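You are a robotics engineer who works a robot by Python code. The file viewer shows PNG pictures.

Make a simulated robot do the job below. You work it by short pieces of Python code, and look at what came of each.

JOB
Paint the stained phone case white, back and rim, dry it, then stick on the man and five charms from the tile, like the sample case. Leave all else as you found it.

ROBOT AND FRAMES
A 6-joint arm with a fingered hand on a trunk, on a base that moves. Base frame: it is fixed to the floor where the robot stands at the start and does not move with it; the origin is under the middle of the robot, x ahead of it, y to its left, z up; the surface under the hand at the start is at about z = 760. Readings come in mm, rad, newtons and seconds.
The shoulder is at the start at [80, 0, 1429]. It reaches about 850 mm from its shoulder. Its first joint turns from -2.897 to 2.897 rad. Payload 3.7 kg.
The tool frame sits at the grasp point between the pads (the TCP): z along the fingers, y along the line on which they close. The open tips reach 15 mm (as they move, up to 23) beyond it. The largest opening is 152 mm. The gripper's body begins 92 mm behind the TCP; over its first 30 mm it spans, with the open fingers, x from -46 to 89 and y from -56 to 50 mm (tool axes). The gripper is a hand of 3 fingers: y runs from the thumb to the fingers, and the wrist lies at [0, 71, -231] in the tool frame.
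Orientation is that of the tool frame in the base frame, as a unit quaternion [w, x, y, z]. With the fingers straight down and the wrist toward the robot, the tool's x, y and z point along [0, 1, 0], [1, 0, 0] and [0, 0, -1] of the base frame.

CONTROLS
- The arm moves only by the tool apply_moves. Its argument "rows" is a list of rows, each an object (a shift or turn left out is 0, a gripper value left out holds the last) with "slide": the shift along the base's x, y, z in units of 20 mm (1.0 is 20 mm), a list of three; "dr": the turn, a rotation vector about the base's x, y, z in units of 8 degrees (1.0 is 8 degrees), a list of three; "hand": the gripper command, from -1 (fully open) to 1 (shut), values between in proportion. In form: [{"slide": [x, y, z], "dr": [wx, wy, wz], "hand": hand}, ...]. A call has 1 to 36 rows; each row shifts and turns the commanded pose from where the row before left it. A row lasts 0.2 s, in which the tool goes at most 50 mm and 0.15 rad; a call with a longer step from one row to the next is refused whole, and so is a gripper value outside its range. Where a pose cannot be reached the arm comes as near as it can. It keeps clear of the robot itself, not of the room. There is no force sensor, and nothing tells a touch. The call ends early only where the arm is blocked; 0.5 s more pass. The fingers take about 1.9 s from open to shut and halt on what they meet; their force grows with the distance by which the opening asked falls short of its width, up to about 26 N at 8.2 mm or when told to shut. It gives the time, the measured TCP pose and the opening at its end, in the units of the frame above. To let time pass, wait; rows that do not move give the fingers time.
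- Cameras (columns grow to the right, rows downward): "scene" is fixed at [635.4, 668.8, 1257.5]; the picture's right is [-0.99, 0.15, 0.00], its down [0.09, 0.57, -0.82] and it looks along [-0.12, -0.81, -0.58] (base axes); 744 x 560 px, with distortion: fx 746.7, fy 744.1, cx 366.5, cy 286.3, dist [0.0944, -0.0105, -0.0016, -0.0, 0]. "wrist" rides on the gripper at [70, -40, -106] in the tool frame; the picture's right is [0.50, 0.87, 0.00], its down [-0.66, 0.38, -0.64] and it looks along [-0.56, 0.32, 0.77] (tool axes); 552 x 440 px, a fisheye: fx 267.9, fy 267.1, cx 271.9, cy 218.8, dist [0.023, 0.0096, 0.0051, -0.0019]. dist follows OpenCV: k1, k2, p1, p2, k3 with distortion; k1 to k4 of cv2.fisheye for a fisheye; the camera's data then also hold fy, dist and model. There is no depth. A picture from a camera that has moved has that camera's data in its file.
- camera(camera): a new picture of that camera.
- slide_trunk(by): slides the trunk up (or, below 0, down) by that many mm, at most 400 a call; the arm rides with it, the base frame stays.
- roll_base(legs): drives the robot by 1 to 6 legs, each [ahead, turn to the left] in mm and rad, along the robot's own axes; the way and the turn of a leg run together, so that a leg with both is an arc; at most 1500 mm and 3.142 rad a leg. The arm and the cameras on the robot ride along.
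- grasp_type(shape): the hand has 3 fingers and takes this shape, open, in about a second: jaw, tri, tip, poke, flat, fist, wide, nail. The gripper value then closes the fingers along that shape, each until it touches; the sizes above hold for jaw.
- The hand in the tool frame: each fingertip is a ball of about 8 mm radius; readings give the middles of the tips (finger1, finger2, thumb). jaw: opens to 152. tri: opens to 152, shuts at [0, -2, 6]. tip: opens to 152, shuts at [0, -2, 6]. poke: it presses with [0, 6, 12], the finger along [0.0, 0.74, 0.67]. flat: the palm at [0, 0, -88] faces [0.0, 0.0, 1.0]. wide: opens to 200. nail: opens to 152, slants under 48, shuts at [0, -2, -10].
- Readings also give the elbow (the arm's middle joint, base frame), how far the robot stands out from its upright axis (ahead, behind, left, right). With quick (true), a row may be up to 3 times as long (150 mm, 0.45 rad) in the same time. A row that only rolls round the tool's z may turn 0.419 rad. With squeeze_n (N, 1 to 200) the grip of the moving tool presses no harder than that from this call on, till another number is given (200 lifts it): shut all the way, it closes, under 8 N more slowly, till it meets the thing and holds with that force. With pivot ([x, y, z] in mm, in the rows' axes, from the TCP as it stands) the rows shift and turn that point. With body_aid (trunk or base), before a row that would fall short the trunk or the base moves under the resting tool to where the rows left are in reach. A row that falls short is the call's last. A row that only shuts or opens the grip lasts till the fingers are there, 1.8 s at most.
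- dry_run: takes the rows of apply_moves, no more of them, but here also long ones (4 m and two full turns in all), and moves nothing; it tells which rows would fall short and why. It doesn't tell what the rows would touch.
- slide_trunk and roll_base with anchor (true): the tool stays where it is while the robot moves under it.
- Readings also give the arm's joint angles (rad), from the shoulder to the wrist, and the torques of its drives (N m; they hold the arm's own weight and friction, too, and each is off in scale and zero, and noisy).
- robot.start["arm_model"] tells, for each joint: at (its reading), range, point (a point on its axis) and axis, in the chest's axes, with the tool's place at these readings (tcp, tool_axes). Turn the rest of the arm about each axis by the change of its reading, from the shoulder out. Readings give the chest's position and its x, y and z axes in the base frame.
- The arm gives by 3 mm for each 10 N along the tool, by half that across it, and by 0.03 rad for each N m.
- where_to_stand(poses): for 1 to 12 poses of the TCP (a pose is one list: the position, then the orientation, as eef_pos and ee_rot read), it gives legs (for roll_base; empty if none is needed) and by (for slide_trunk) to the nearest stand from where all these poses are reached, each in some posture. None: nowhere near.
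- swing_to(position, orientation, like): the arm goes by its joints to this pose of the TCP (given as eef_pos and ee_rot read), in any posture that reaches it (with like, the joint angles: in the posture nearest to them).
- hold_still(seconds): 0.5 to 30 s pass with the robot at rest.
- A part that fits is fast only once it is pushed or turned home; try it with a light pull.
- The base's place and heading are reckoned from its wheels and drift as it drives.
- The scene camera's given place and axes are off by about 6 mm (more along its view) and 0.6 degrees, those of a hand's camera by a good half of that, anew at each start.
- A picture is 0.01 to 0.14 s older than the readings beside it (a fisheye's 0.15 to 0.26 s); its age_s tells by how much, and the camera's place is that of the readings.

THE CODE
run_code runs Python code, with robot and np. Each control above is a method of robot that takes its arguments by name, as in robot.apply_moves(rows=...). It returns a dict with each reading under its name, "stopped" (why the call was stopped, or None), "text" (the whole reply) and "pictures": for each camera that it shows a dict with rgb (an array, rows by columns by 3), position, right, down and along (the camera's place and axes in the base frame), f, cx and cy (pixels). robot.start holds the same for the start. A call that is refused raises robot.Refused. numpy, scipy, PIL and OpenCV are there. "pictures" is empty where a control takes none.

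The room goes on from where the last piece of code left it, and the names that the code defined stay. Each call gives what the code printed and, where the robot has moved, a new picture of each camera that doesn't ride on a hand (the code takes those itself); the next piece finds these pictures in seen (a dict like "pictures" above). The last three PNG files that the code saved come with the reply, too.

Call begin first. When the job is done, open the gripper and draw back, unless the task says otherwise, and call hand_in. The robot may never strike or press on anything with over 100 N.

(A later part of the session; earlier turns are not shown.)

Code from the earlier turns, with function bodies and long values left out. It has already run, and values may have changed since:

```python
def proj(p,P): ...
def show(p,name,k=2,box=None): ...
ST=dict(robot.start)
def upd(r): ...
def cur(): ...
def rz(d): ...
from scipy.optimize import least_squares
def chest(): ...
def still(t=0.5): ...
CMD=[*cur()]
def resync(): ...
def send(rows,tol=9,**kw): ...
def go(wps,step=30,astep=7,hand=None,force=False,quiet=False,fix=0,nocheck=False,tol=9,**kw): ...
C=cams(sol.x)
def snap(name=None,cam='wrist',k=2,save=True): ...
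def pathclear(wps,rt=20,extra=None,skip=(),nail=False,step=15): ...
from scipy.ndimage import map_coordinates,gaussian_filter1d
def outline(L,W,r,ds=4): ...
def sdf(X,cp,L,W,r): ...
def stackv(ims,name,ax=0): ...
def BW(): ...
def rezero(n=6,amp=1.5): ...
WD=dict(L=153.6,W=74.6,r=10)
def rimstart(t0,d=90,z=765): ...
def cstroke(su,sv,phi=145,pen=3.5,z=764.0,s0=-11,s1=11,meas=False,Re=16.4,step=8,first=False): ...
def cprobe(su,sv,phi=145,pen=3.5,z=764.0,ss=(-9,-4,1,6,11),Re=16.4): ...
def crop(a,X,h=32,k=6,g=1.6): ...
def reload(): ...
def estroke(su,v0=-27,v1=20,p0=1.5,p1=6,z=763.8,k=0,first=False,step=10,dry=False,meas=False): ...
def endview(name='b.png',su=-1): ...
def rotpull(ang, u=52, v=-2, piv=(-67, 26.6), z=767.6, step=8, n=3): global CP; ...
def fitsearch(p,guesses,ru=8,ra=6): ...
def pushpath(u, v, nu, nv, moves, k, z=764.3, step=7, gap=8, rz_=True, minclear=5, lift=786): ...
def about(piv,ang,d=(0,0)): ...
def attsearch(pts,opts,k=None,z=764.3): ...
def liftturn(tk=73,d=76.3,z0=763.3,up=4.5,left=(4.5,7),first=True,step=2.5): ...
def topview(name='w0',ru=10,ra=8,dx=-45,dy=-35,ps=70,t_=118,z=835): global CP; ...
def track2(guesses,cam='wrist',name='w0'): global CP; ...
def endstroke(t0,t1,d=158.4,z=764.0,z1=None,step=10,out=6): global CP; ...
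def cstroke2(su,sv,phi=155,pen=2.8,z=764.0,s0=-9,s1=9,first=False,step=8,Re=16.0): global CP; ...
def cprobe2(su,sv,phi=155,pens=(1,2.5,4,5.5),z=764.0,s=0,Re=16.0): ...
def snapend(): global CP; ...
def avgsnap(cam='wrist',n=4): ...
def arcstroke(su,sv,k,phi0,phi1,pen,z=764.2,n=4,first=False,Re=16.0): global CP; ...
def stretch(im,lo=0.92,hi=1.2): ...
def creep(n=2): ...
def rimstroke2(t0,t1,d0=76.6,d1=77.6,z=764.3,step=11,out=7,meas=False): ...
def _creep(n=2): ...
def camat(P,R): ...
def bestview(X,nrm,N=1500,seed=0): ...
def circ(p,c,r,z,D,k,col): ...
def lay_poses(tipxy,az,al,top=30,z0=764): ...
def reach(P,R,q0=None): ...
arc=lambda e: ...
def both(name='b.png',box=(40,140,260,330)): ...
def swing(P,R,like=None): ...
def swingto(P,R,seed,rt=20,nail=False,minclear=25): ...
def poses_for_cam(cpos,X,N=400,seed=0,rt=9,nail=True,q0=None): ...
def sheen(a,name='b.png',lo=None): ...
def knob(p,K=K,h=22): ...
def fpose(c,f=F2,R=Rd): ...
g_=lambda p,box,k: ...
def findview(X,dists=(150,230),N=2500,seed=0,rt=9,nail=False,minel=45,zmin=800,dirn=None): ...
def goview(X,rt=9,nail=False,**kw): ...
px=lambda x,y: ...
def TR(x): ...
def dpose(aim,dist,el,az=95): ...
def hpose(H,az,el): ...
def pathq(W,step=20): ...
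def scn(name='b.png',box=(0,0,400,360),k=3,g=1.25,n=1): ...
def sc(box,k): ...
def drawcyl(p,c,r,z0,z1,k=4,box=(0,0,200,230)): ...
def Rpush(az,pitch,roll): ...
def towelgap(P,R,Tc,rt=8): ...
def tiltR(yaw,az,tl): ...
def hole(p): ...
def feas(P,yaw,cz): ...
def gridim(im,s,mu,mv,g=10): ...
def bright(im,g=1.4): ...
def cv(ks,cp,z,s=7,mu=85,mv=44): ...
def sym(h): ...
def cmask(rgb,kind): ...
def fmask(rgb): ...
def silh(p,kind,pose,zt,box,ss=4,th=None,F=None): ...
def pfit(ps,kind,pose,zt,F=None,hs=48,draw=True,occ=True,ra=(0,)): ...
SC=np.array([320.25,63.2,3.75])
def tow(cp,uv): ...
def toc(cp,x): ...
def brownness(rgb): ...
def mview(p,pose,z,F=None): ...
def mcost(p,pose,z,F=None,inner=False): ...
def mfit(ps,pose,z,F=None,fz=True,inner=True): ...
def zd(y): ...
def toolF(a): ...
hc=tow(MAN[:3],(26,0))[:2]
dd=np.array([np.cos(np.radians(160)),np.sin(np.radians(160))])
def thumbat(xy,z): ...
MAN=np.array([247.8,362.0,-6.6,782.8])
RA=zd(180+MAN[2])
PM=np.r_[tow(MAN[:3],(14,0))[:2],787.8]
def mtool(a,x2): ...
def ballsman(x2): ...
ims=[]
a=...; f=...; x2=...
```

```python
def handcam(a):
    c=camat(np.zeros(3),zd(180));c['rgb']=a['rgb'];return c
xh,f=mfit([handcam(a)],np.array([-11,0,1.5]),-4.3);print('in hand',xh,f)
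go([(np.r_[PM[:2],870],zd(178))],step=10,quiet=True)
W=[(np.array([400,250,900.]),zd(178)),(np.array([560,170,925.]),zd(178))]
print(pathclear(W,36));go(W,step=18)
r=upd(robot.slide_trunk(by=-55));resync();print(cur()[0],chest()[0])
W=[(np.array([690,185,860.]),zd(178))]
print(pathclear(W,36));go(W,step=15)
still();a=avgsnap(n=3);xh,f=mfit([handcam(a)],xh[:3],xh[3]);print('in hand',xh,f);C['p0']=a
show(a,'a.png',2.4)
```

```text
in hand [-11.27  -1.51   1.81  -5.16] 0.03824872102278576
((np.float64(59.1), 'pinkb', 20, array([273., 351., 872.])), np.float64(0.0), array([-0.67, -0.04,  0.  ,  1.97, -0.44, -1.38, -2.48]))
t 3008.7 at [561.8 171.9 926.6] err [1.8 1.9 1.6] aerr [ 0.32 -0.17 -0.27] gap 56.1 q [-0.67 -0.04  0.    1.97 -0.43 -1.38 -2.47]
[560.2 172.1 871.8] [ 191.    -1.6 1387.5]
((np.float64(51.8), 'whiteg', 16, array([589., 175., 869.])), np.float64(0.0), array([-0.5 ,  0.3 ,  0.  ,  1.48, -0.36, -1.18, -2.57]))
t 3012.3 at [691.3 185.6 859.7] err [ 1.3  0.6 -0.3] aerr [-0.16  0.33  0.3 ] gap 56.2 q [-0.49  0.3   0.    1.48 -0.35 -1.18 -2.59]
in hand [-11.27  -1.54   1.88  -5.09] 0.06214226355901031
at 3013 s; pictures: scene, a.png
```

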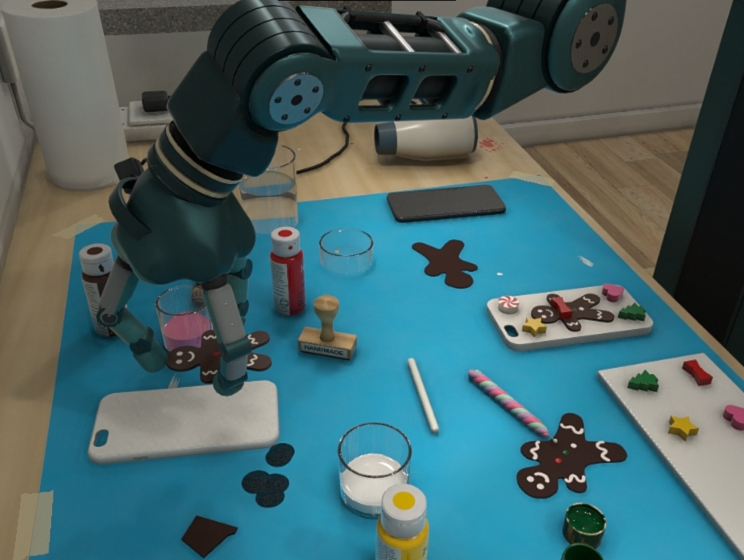

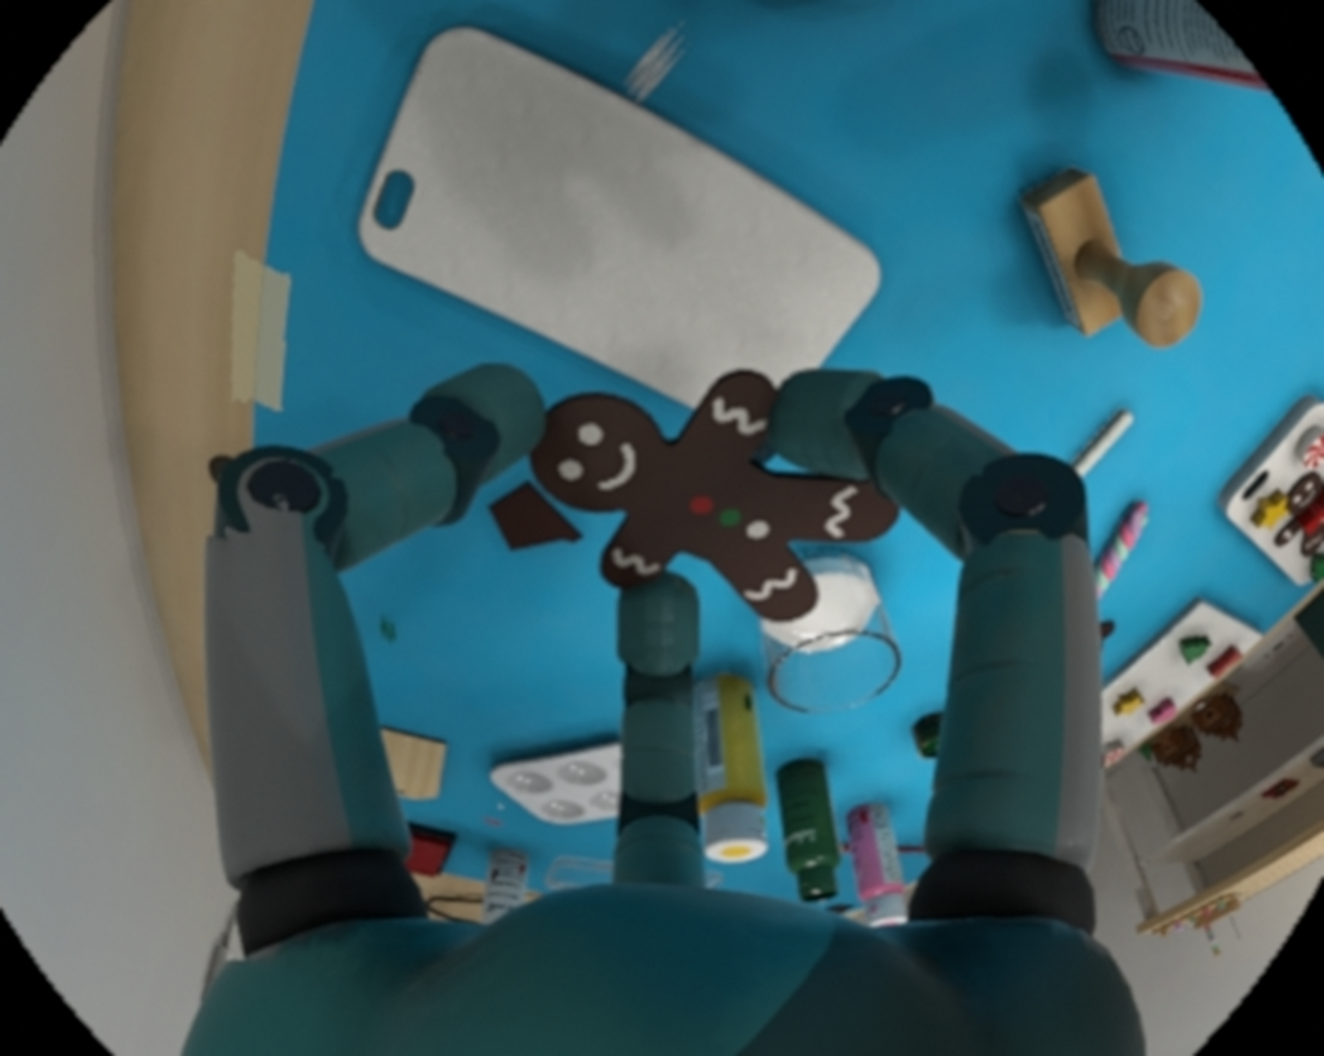

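```python
print(WD)
def cedges(p,c,sr=4,L=158,W=77.3,r=11):
    O=outline(L,W,r,3);Rr=rz(c[2])[:2,:2];X=O[:,:2]@Rr.T+c[:2];N=O[:,2:]@Rr.T;t=np.arange(-sr,sr+.01,0.25)
    v=p['position'][:2]-X;fac=(v*N).sum(1)/(p['position'][2]-765)
    z=np.where(fac>0,759.8,768.6)
    uv=proj(p,np.concatenate([X[:,None]+t[None,:,None]*N[:,None],np.repeat(z[:,None,None],len(t),1)],2))
    rgb=np.stack([map_coordinates(p['rgb'][...,k].astype(float),[uv[...,1],uv[...,0]],order=1,mode='nearest') for k in range(3)],-1)
    bl=(rgb[...,2]-rgb[...,0])/(rgb[...,2]+rgb[...,0]+8);red=rgb[...,0]
    ok=(bl[:,:3].mean(1)<0.22)&(red[:,:3].mean(1)>55)&(bl[:,-3:].mean(1)>0.42)&(rgb[:,-1,2]>rgb[:,-1,1]*1.12)&(uv.min((1,2))>1)&(uv[...,0].max(1)<550)
    E=[];Fc=[]
    for i in np.where(ok)[0]:
        pr=red[i];hi=pr[:len(t)//2].min() if False else pr[max(0,np.argmax(-np.diff(pr))-6)];lo=pr[-3:].mean();m=(hi+lo)/2
        k=np.where((pr[:-1]>=m)&(pr[1:]<m))[0]
        if len(k)==0: continue
        k=k[-1];tt=t[k]+0.25*(pr[k]-m)/(pr[k]-pr[k+1]);E.append(X[i]+tt*N[i]);Fc.append(fac[i])
    return np.array(E).reshape(-1,2),np.array(Fc)
def cfit(ps,c,free=False,L=158,W=77.3,r=11):
    c=np.array(c,float)
    for sr in (6,4,3.5):
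        E=np.vstack([cedges(p,c,sr,L,W,r)[0] for p in ps])
        if free:
            s=least_squares(lambda x:sdf(E,x[:3],x[3],x[4],x[5]),np.r_[c,L,W,r],loss='cauchy',f_scale=0.5);c=s.x[:3];L,W,r=s.x[3:]
        else:
            s=least_squares(lambda x:sdf(E,x,L,W,r),c,loss='cauchy',f_scale=0.5);c=s.x
    return (np.r_[c,L,W,r] if free else c),len(E),np.median(np.abs(s.fun)).round(2)
for k in ('c0','c1','c2','m11'): print(k,cfit([C[k]],SC,True),cfit([C[k]],SC))
print(cfit([a],[715,165,-2],True),cfit([a],[715,165,-2]))
```

```text
{'L': 153.6, 'W': 74.6, 'r': 10}
c0 (array([320.21,  64.32,   3.81, 162.15,  79.96,  12.18]), 138, np.float64(0.06)) (array([318.21,  62.87,   3.82]), 70, np.float64(0.06))
c1 (array([320.22,  63.  ,   3.86, 161.74,  80.93,  13.01]), 92, np.float64(0.03)) (array([321.96,  64.92,   3.83]), 70, np.float64(0.04))
c2 (array([320.49,  63.24,   3.76, 161.6 ,  80.81,  13.04]), 128, np.float64(0.04)) (array([318.63,  64.86,   3.83]), 67, np.float64(0.04))
m11 (array([320.01,  62.61,   3.79, 161.79,  81.32,  13.06]), 81, np.float64(0.03)) (array([318.03,  64.48,   3.81]), 67, np.float64(0.04))
(array([715.48, 163.27,  -1.07, 158.81,  79.56,  12.22]), 118, np.float64(0.04)) (array([715.74, 164.22,  -1.03]), 114, np.float64(0.27))
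at 3013 s; pictures: none, as the robot has not moved
```

```python
CL=dict(L=158.8,W=79.6,r=12.2);CP=np.array([715.5,163.3,-1.05])
def placepose(cp,uv,xh,z):
    T=tow(cp,uv);dy=T[2]-xh[2];xy=T[:2]-rz(dy)[:2,:2]@np.array(xh[:2]);return np.r_[xy,z],zd(180+dy)
P,R=placepose(CP,(0,0),xh,815);print(pathclear([(P,R),(P-[0,0,31],R)],36))
go([(P,R)],step=10);rezero(4);go([(P-[0,0,24],R)],step=6,fix=1)
still();a=avgsnap(n=3);hcm=handcam(a);xh,f=mfit([hcm],xh[:3],xh[3]);print('in hand',xh,f)
c1=cfit([a],CP,**CL);print(c1,cfit([a],CP,True))
show(a,'a.png',2.4)
```

```text
((np.float64(35.5), 'pinkg', 9, array([727., 164., 784.])), np.float64(0.0), array([-0.42,  0.41,  0.  ,  1.02, -0.41, -0.82, -2.49]))
t 3014.7 at [727.6 162.4 814.4] err [ 0.77 -1.87 -0.6 ] aerr [-0.23  0.57  0.01] gap 55.9 q [-0.41  0.39  0.    1.17 -0.35 -0.95 -2.57]
rezero [ 0.42 -2.44  0.45] [-0.22  0.27  0.21] sd [0.4  0.08 0.76]
t 3019.8 at [725.9 162.6 789.7] err [-0.93 -1.67 -1.3 ] aerr [ 0.33  0.32 -0.4 ] gap 55.9 q [-0.41  0.4   0.    1.06 -0.38 -0.86 -2.51]
in hand [-11.09  -1.72   1.92  -4.93] 0.06489303767358445
(array([715.32, 166.12,  -1.02]), 72, np.float64(0.23)) (array([713.99, 166.12,  -0.8 , 161.41,  80.19,  11.79]), 83, np.float64(0.07))
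at 3020 s; pictures: scene, a.png
```

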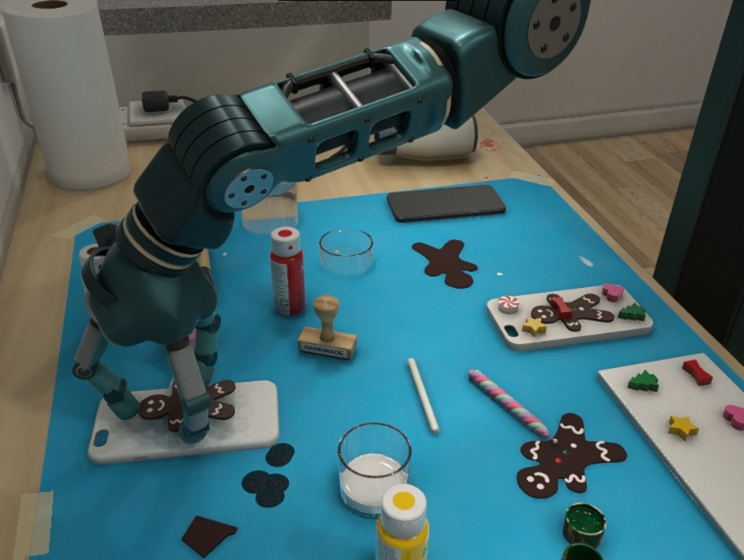

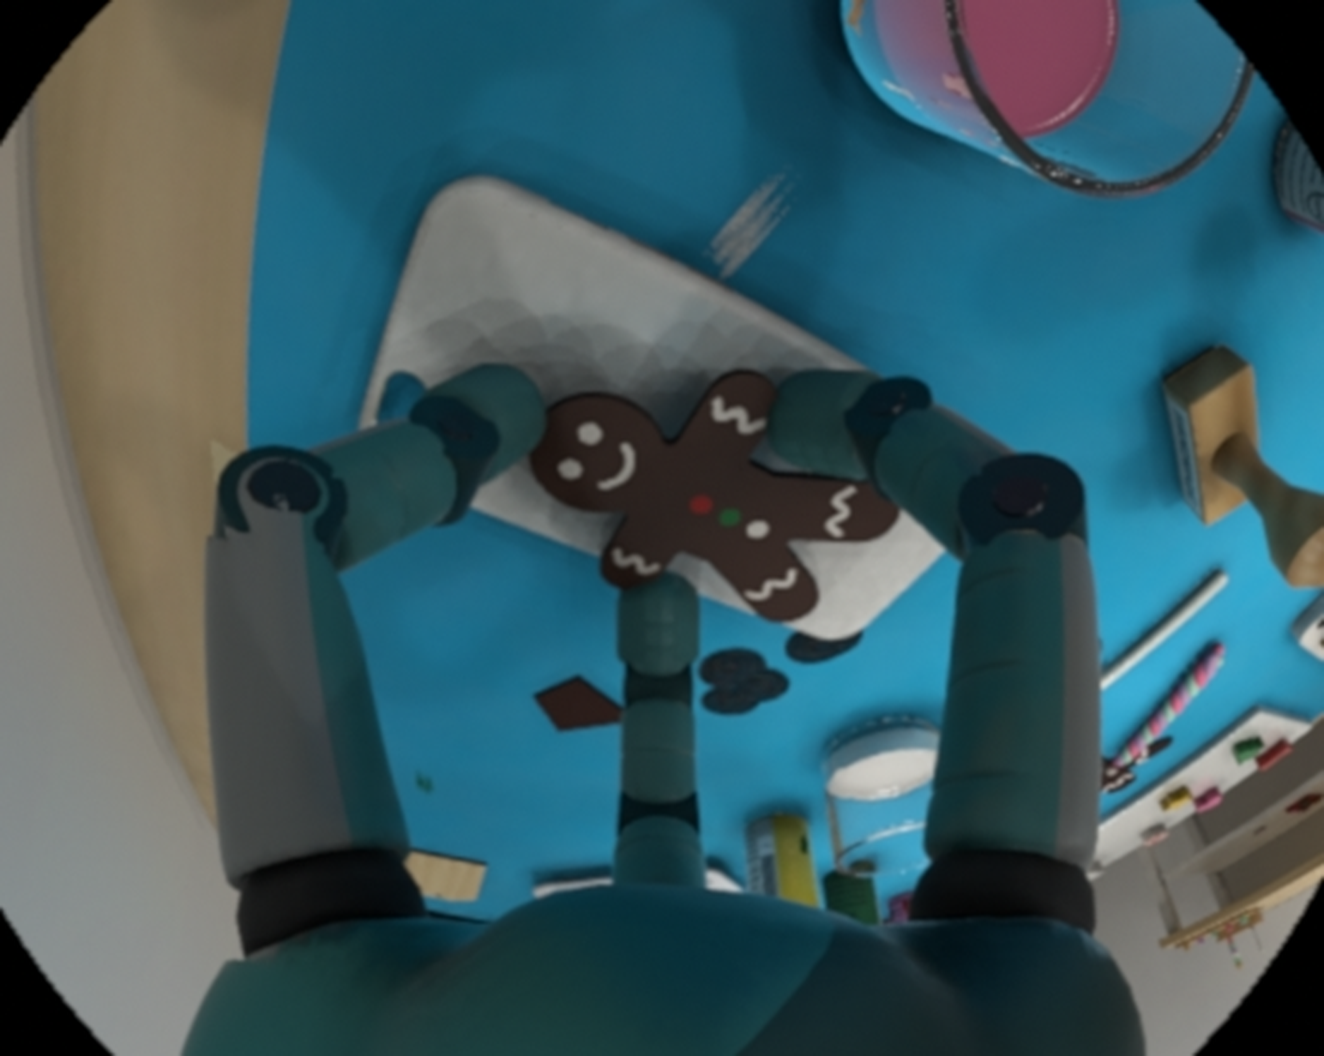

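```python
CL=dict(L=161.7,W=80.9,r=13)
def relcase(a,cp=None,zfix=False):
    cp=CP if cp is None else cp
    P,R=a['tcp'];c0=np.r_[cp[:2]-P[:2],cp[2]];zt=P[2]
    def cam(z):
        c=camat(np.array([0,0,z]),R);c['rgb']=a['rgb'];return c
    for it in range(3):
        p=cam(zt);E=cedges(p,c0,6 if it==0 else 4,**CL)[0];cx=p['position'][:2];h=p['position'][2]-766
        s=least_squares(lambda x:np.r_[sdf(cx+(E-cx)*(1+x[3]/h),x[:3],CL['L'],CL['W'],CL['r']),(zt+x[3]-P[2])*(3 if zfix else 0.1)],np.r_[c0,0],loss='cauchy',f_scale=0.5);c0=s.x[:3];zt+=s.x[3]
    return c0,zt,len(E),np.median(np.abs(s.fun)).round(2)
for k in ('p0',): print(relcase(C[k]),C[k]['tcp'][0])
rc=relcase(a);print(rc,a['tcp'][0])
def yawof(R): return np.degrees(np.arctan2(R[1,1],R[0,1]))%360
def corr(a,uv,xh):
    c0,zt,n,res=relcase(a);dy=yawof(a['tcp'][1])-180
    X=np.r_[rz(dy)[:2,:2]@np.array(xh[:2]),xh[2]+dy];now=toc(c0,X)
    return now,zt,c0,n,res
print(corr(a,(0,0),xh))
```

```text
(array([ 23.9 , -21.45,  -1.17]), np.float64(863.7291754774088), 119, np.float64(0.05)) [690.9 185.7 859.8]
(array([-11.66,   0.85,  -0.85]), np.float64(792.9874944209216), 84, np.float64(0.16)) [726.  162.9 789.7]
(array([ 0.52, -1.93, -0.47]), np.float64(792.9874944209216), array([-11.66,   0.85,  -0.85]), 84, np.float64(0.16))
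at 3020 s; pictures: none, as the robot has not moved
```

```python
send([{'slide':[-0.5/20,2.5/20,0],'dr':[0,0,0.4/8]}])
for i in range(5):
    send([{'slide':[0,0,-2/20]}]);still();a=snap();r=corr(a,(0,0),xh);print(round(CMD[0][2],1),cur()[0],r[0],round(r[1],1),r[3:],ST['fingertips'],ST['joint torques'][1:4])
show(a,'a.png',2.4)
```

```text
789.0 [725.7 166.7 790.9] [0.97 2.02 0.07] 792.0 (89, np.float64(0.15)) [[29.0, 17.0, 5.9], [-29.9, 17.6, 5.9], [-0.1, -37.3, 6.3]] [11.68, 0.37, 5.12]
787.0 [726.5 165.8 788.4] [0.63 1.22 0.07] 789.8 (85, np.float64(0.16)) [[29.0, 17.0, 5.9], [-29.9, 17.6, 5.9], [-0.1, -37.3, 6.3]] [12.15, 0.35, 4.98]
785.0 [726.1 166.8 784.5] [0.73 1.45 0.  ] 787.1 (85, np.float64(0.16)) [[29.0, 17.0, 5.9], [-29.9, 17.6, 5.9], [-0.1, -37.3, 6.3]] [12.13, 0.48, 5.07]
783.0 [726.1 166.8 784.4] [0.72 1.45 0.01] 787.0 (85, np.float64(0.15)) [[29.0, 17.0, 5.9], [-29.9, 17.6, 5.9], [-0.1, -37.3, 6.3]] [10.64, 0.25, 4.32]
781.0 [726.1 166.8 784.1] [0.69 1.45 0.  ] 786.8 (84, np.float64(0.16)) [[29.2, 17.1, 5.1], [-29.9, 17.6, 5.9], [-0.1, -37.3, 6.3]] [8.7, 0.42, 3.11]
at 3027 s; pictures: scene, a.png
```

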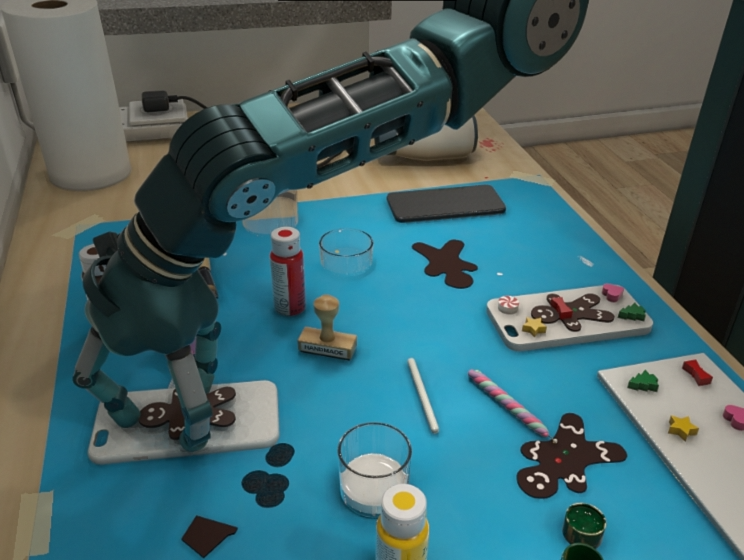

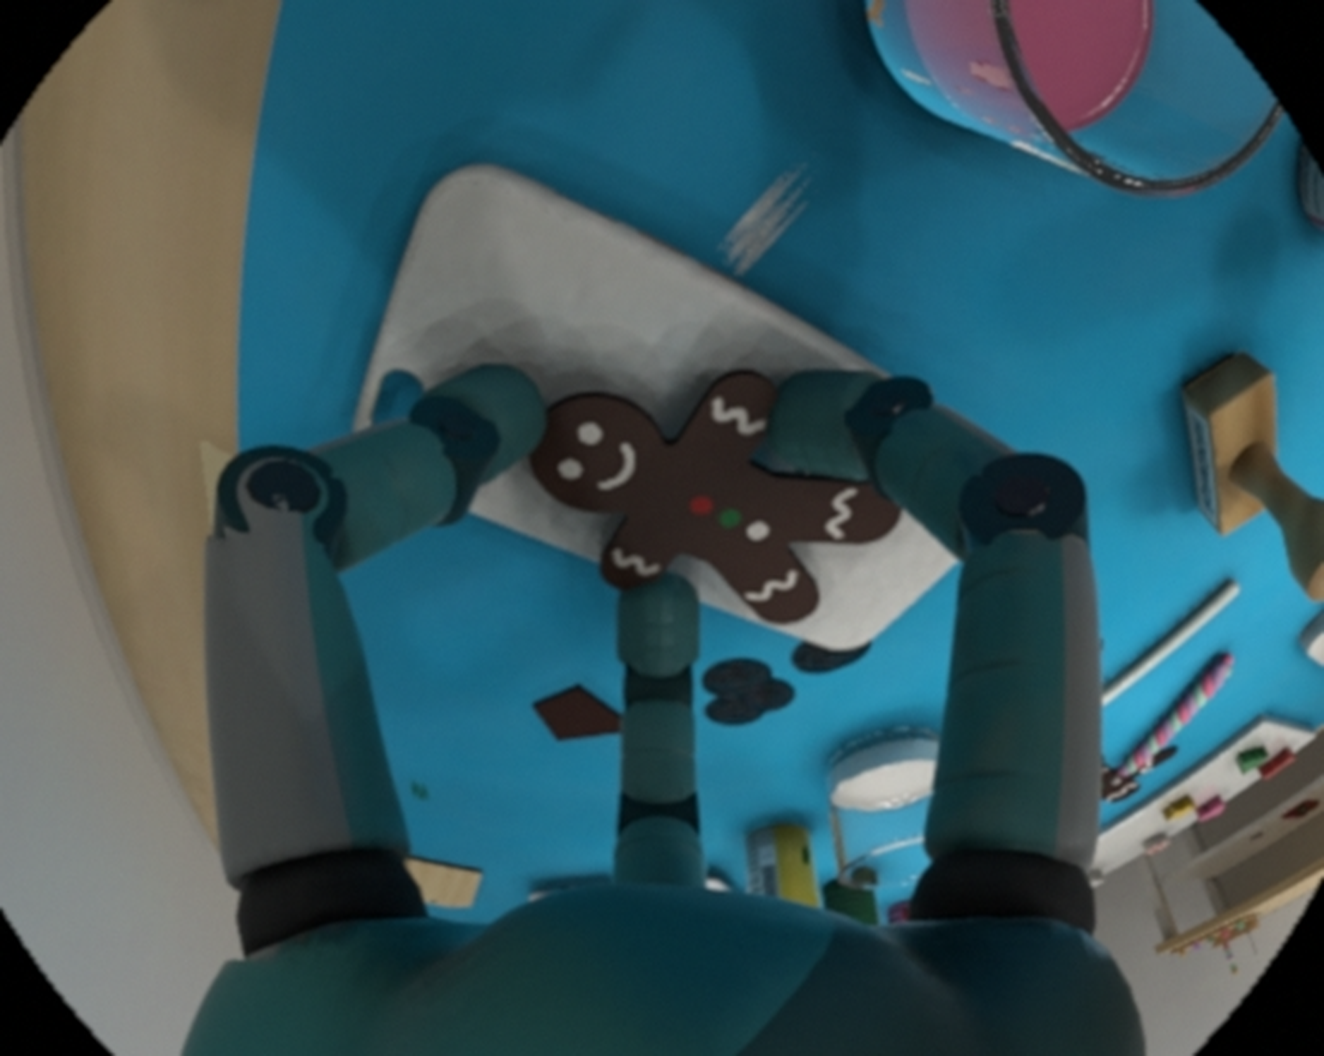

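```python
CL=dict(L=158.8,W=79.5,r=12.3);print(corr(a,(0,0),xh))
send([{'slide':[0,0,2.2/20]}]*2);still();a=snap();print(corr(a,(0,0),xh),cur()[0])
send([{'hand':0.19}]*2);still();print(ST['fingertips'])
send([{'hand':0.0}]*2)
go([(CMD[0]+[0,0,15],CMD[1]),(CMD[0]+[-25,25,55],CMD[1])],step=8);still();a=avgsnap(n=3);C['p1']=a
def manoncase(a):
    c0,zt,n,res=relcase(a);c=camat(np.array([0,0,zt]),a['tcp'][1]);c['rgb']=a['rgb']
    x,f=mfit([c],c0,773,inner=False,fz=False);x,f=mfit([c],x[:3],773,fz=True);return toc(c0,x),x[3],f,c0+np.r_[a['tcp'][0][:2],0],res
print(manoncase(a))
show(a,'a.png',2.4)
```

```text
(array([-0.22,  2.65, -0.01]), np.float64(784.5862633994627), array([-10.98,  -3.84,  -0.83]), 80, np.float64(0.17))
(array([-0.41,  1.57, -0.05]), np.float64(785.4742954943688), array([-10.77,  -2.76,  -0.79]), 81, np.float64(0.17)) [725.6 166.  785.9]
[[33.9, 18.8, 5.8], [-34.0, 18.7, 6.7], [-0.4, -38.6, 6.3]]
t 3033.4 at [700.3 190.6 841.4] err [-1.03 -1.17  1.  ] aerr [ 0.17  0.32 -0.23] gap 76.0 q [-0.5   0.33  0.    1.36 -0.38 -1.1  -2.53]
(array([-0.16,  2.56, -0.64]), np.float64(772.0493493204059), np.float64(0.014951385538461093), array([715.42, 162.11,  -1.13]), np.float64(0.04))
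at 3034 s; pictures: scene, a.png
```

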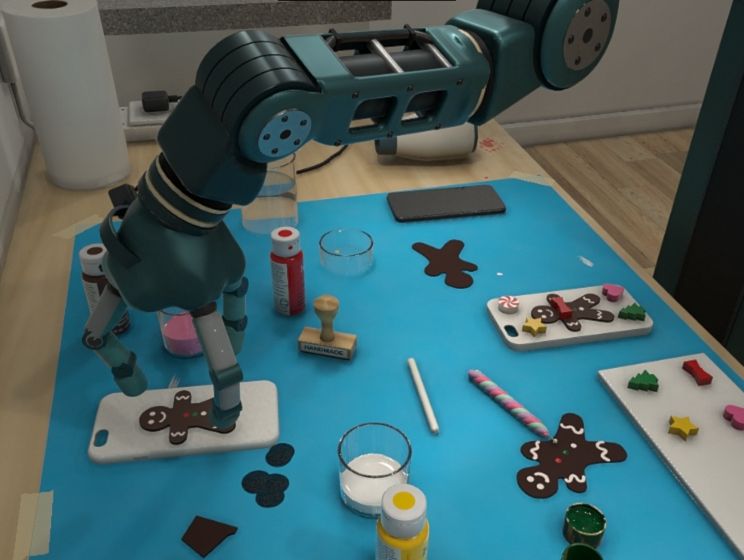

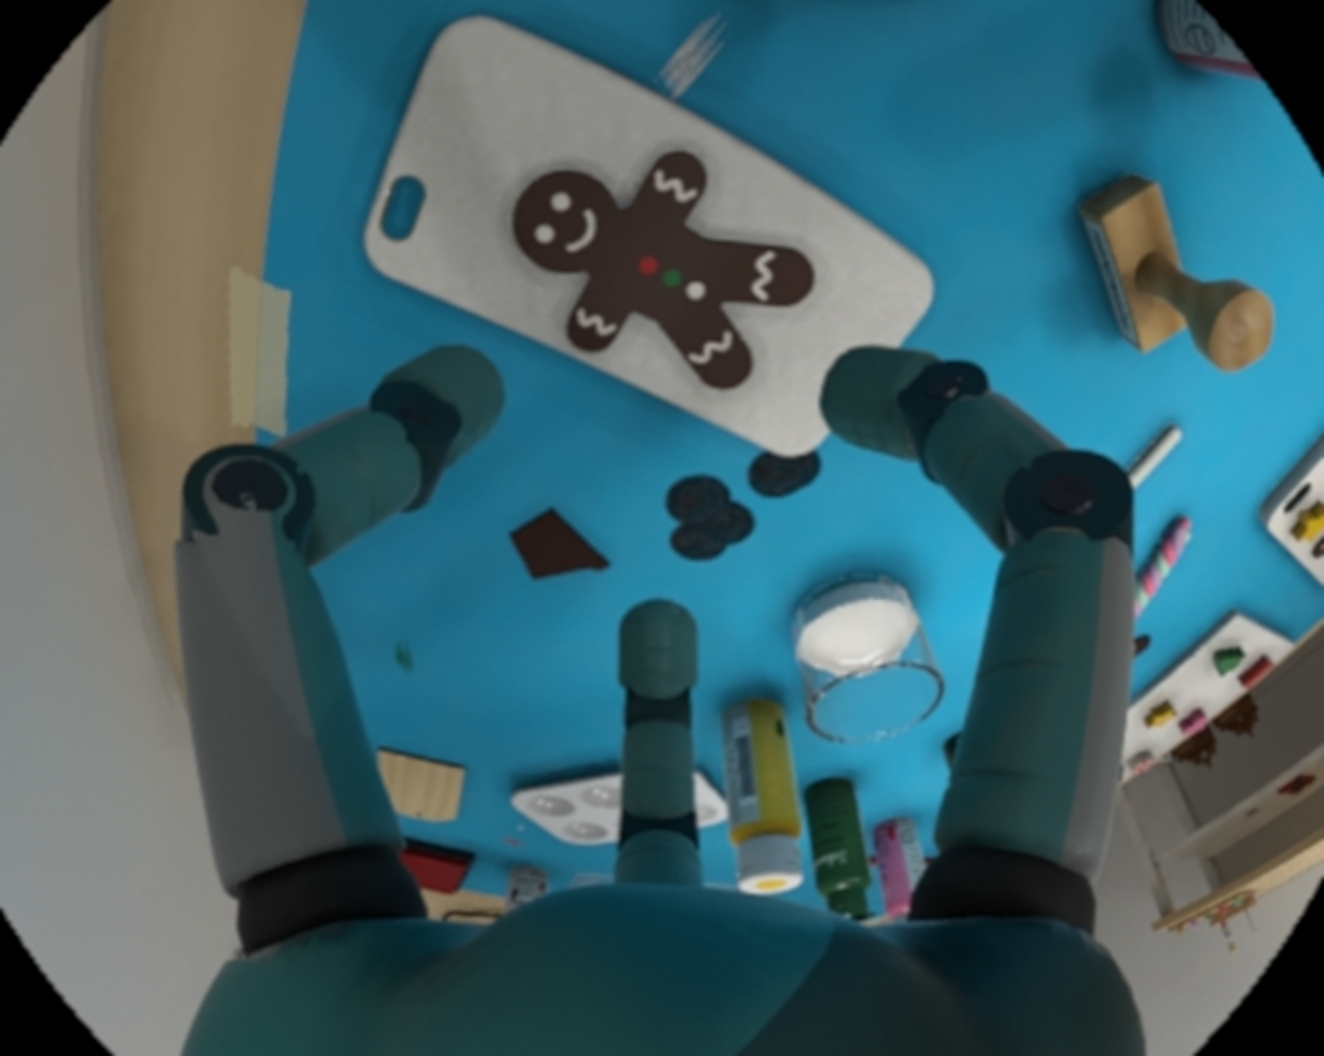

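```python
CP=np.array([715.4,162.6,-1.1]);RA=zd(178)
send([{'hand':-0.15}]*2);still();F2_=np.array(ST['fingertips'][1]);print(ST['fingertips'])
dn=np.array([0.33,0.94])
def f2at(uv,z): return (np.r_[tow(CP,uv)[:2]-(RA@F2_)[:2],z],RA)
h0=np.array([5.5,27.6])
go([f2at(h0+dn*18,800),f2at(h0+dn*18,788)],step=8);rezero(4)
go([f2at(h0+dn*18,785.3)],step=3)
def state():
    still();a=avgsnap(n=2);m=manoncase(a);c0,zt,n,res=relcase(a);tips=[toc(c0,np.r_[(a['tcp'][1]@np.array(t))[:2],0])[:2].round(1).tolist() for t in ST['fingertips']]
    print('man',m[0].round(1),round(m[1],1),round(m[2],2),'case',m[3].round(1),'zt',round(zt,1),'tips',tips);return a
a=state()
for d in (15,12.5,10.8):
    go([f2at(h0+dn*d,785.3)],step=1.5,quiet=True);a=state()
show(a,'a.png',2.4)
```

```text
[[44.7, 26.6, 6.0], [-43.9, 25.7, 6.5], [0.1, -51.5, 5.9]]
t 3037.8 at [752.  161.7 788.8] err [ 0.16 -0.42  0.8 ] aerr [ 0.08  0.08 -0.27] gap 86.1 q [-0.38  0.49  0.    0.89 -0.38 -0.77 -2.53]
rezero [-0.62 -0.17 -0.2 ] [ 0.12  0.12 -0.27] sd [0.2  0.17 0.31]
t 3041.0 at [751.5 163.5 785.8] err [-0.34  1.38  0.5 ] aerr [0.08 0.08 0.38] gap 86.1 q [-0.38  0.5   0.    0.87 -0.38 -0.75 -2.53]
man [-0.4  2.6 -0.9] 771.8 0.03 case [714.3 163.4  -0.7] zt 785.6 tips [[9.6, -43.8], [12.0, 44.8], [88.4, -0.4]]
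man [-0.3  2.5 -0.9] 771.9 0.03 case [713.8 162.   -0.7] zt 785.9 tips [[7.7, -47.4], [10.1, 41.1], [86.5, -4.1]]
man [-0.   2.3 -0.8] 772.0 0.04 case [713.9 164.1  -0.7] zt 785.4 tips [[7.8, -51.1], [10.1, 37.5], [86.6, -7.7]]
man [-0.1  1.8 -0.8] 772.0 0.04 case [714.1 162.5  -0.8] zt 785.5 tips [[7.8, -52.1], [10.0, 36.4], [86.5, -8.7]]
at 3045 s; pictures: scene, a.png
```

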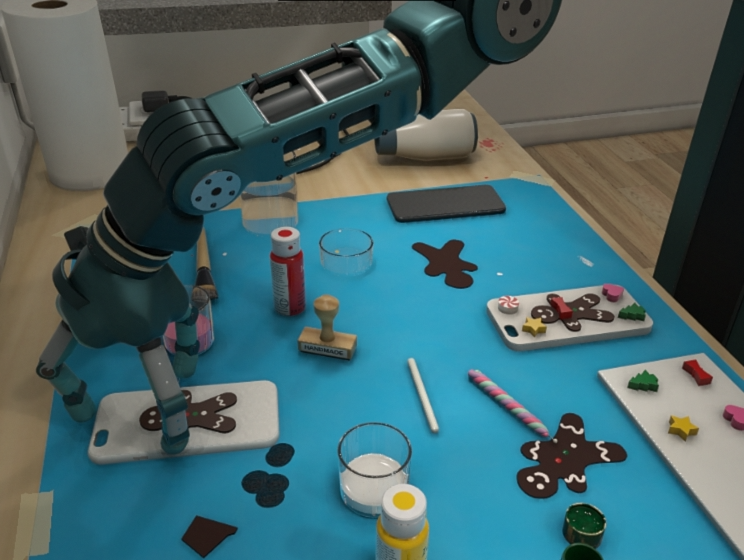

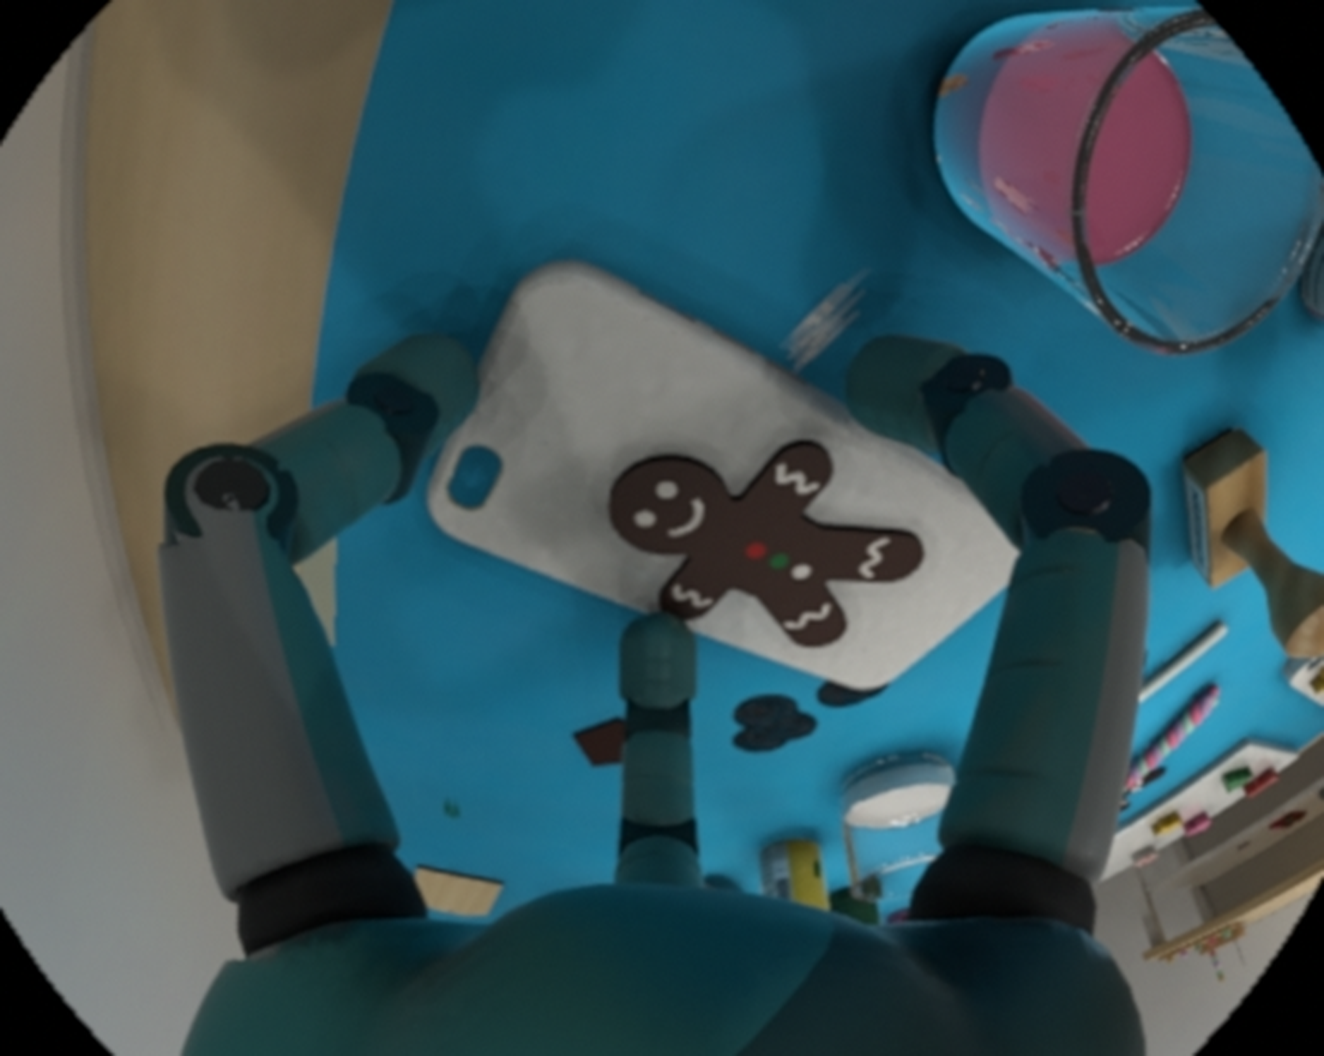

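```python
go([f2at(h0+dn*10.8+[0.3,-1.7],785.0)],step=1.5,quiet=True);a=state()
print(ST['joint torques'])
```

```text
man [-0.6  0.6 -1.3] 772.0 0.04 case [714.9 163.7  -0.8] zt 785.4 tips [[7.7, -53.4], [9.9, 35.2], [86.4, -10.0]]
[0.37, 13.05, 0.39, 4.8, -0.24, 0.63, 0.08]
at 3046 s; pictures: scene
```

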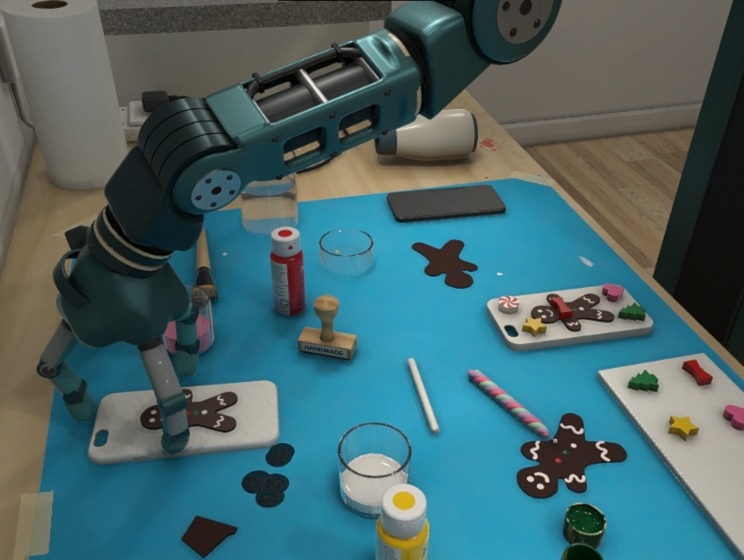

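```python
go([(CMD[0]+[0.5,3,2],RA),(CMD[0]+[0.5,3,25],RA)],step=6,quiet=True)
send([{'hand':1.0}]*2,squeeze_n=15)
def at(uv,z,R=None): return (np.r_[tow(CP,uv)[:2],z],RA if R is None else R)
CP=np.array([714.6,163.0,-0.9])
go([at((-3,0.5),805),at((-3,0.5),791)],step=8,fix=1);rezero(4)
go([at((-3,0.5),789)],step=2);print(ST['joint torques'])
go([at((-3,0.5),783)],step=1.5);print(ST['joint torques'],ST['fingertips']);still(4);print(ST['joint torques'])
go([at((-3,0.5),790)],step=2);go([at((-3,0.5),800),at((-10,28),835)],step=8)
a=state();show(a,'a.png',2.4)
```

```text
t 3053.5 at [710.9 164.6 791.7] err [-0.71  1.05  0.7 ] aerr [-0.08  0.08 -0.19] gap 0.0 q [-0.43  0.35  0.    1.15 -0.38 -0.89 -2.53]
rezero [0.57 1.15 0.03] [ 0.04  0.12 -0.19] sd [0.43 0.21 0.52]
t 3056.8 at [710.6 163.3 790. ] err [-1.01 -0.25  1.  ] aerr [-0.24 -0.08 -0.27] gap 0.0 q [-0.43  0.34  0.    1.14 -0.39 -0.88 -2.52]
[1.01, 11.77, 0.59, 5.4, -0.22, 0.43, 0.02]
t 3057.7 at [711.8 163.1 788.4] err [ 0.19 -0.45  5.4 ] aerr [-0.17 -0.32 -0.27] gap 0.0 q [-0.43  0.35  0.    1.12 -0.39 -0.86 -2.52]
[0.37, 8.63, 0.4, 2.52, -0.09, 0.65, 0.12] [[6.7, 4.0, 6.6], [-6.5, 3.9, 6.1], [0.5, -4.8, 6.0]]
[0.46, 8.53, 0.4, 3.09, -0.07, 0.71, 0.17]
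t 3062.8 at [711.3 163.1 791.2] err [-0.31 -0.45  1.2 ] aerr [-0.16  0.   -0.11] gap 0.0 q [-0.43  0.34  0.    1.14 -0.39 -0.88 -2.52]
t 3064.9 at [704.7 191.3 834.7] err [-0.34  0.15 -0.3 ] aerr [-0.16 -0.16 -0.11] gap 0.0 q [-0.49  0.34  0.    1.31 -0.39 -1.06 -2.52]
man [-0.8  0.7 -1.2] 772.0 0.02 case [714.9 163.   -1. ] zt 834.7 tips [[-14.6, 21.7], [-14.6, 34.8], [-6.1, 27.6]]
at 3065 s; pictures: scene, a.png
```

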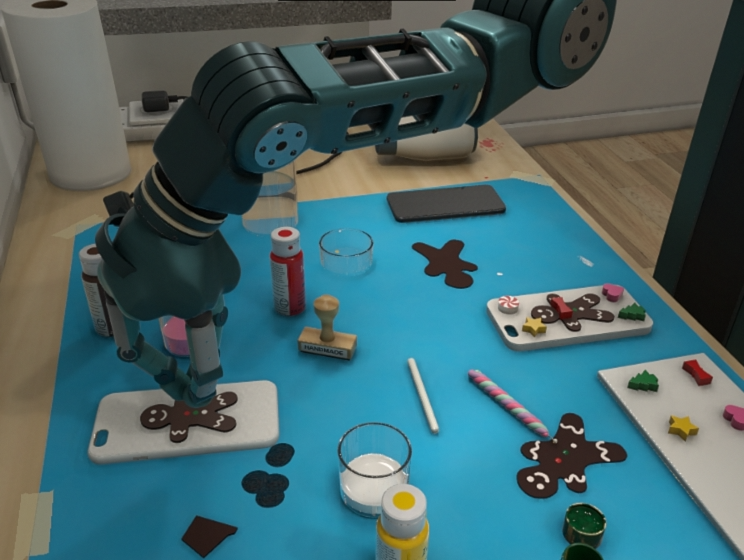

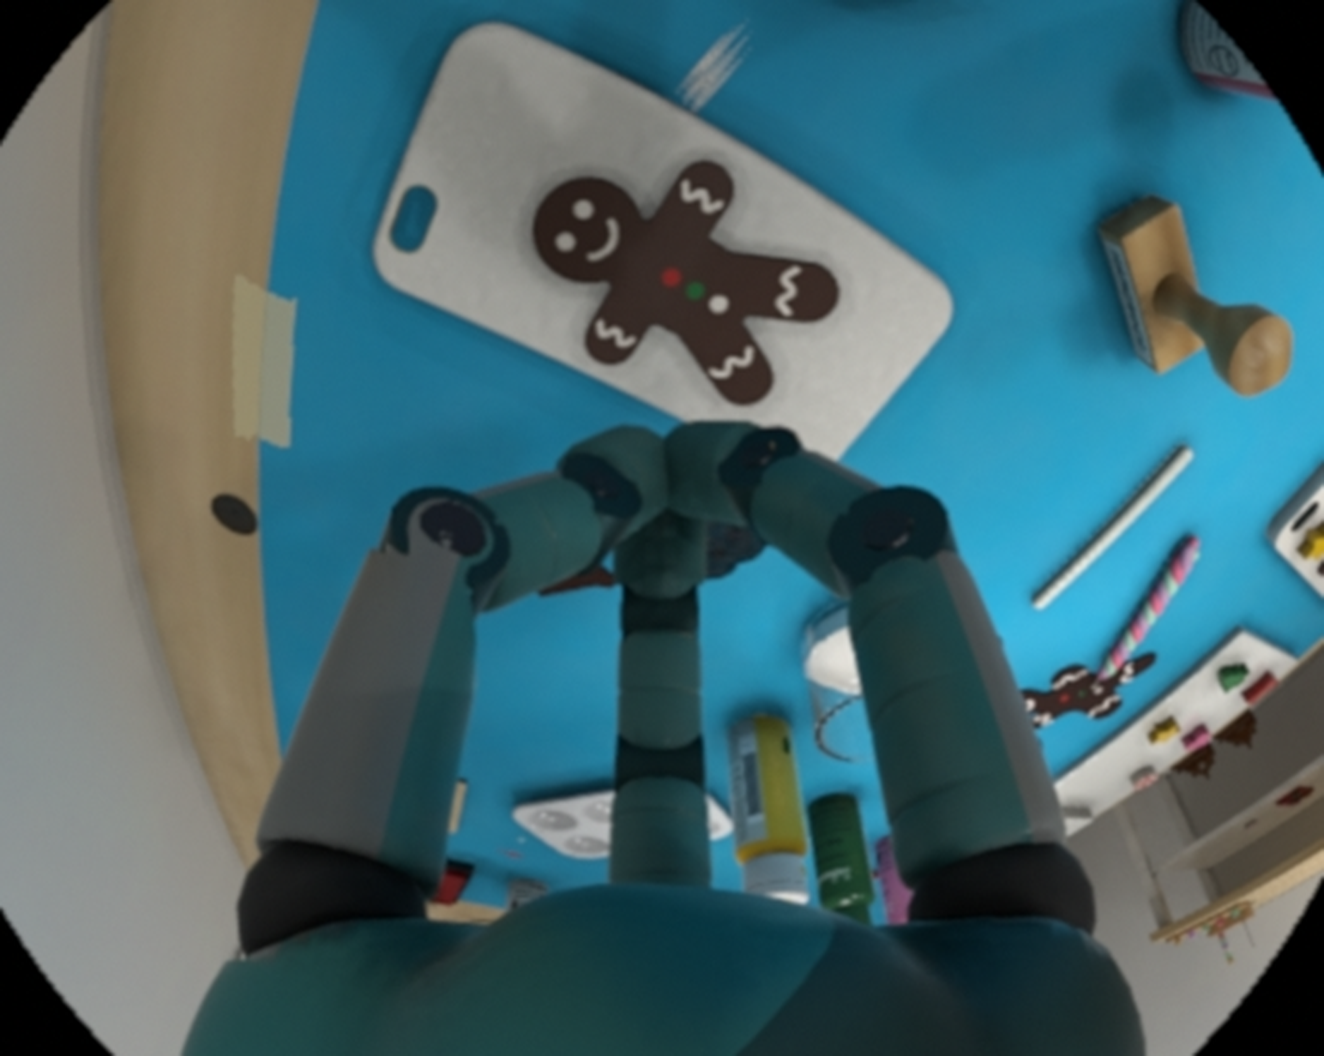

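```python
send([{'hand':-0.15}]*2);still();F2_=np.array(ST['fingertips'][1]);CP=np.array([714.7,163.0,-0.9])
h0=np.array([5.3,25.7])
go([f2at(h0+dn*18,805),f2at(h0+dn*18,788)],step=8);rezero(4)
go([f2at(h0+dn*18,785.0)],step=3)
a=state()
for d in (14,12,10.5,9):
    go([f2at(h0+dn*d,785.0)],step=1.5,quiet=True);a=state();print(cur()[0],ST['joint torques'][:4])
show(a,'a.png',2.4)
```

```text
t 3069.7 at [749.8 158.6 787.2] err [-0.82 -0.97 -0.8 ] aerr [-0.16  0.   -0.11] gap 87.3 q [-0.38  0.48  0.    0.9  -0.39 -0.77 -2.53]
rezero [-0.52 -0.32 -0.1 ] [-0.16  0.   -0.11] sd [0.43 0.96 0.79]
t 3072.6 at [749.1 159.1 785.1] err [-1.52 -0.47  0.1 ] aerr [-0.16  0.   -0.11] gap 87.3 q [-0.38  0.48  0.    0.89 -0.39 -0.76 -2.52]
man [-0.4  0.4 -1.3] 772.2 0.03 case [714.  162.7  -0.8] zt 785.2 tips [[8.2, -47.5], [10.8, 42.6], [87.5, -3.5]]
man [-0.4  0.3 -1.3] 772.2 0.03 case [714.4 161.8  -1. ] zt 784.5 tips [[7.4, -50.0], [10.1, 40.1], [86.7, -6.1]]
[748.9 155.7 785.3] [0.21, 13.17, 0.41, 4.84]
man [ 0.   0.2 -1.2] 772.5 0.03 case [713.4 160.8  -1.1] zt 784.6 tips [[7.8, -50.1], [10.3, 40.0], [87.0, -6.1]]
[748.2 154.6 785. ] [0.32, 12.69, 0.61, 5.22]
man [-0.8  0.5 -1.4] 772.0 0.03 case [712.9 158.9  -1.1] zt 785.3 tips [[6.9, -49.9], [9.4, 40.2], [86.1, -5.8]]
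[746.8 152.9 785.2] [-0.01, 13.61, 0.27, 4.71]
man [-0.2  0.3 -1.4] 772.4 0.03 case [714.4 157.7  -1.2] zt 785.6 tips [[7.5, -50.2], [9.8, 39.9], [86.6, -6.0]]
[748.8 151.4 785.1] [0.72, 12.65, 0.24, 4.9]
at 3078 s; pictures: scene, a.png
```

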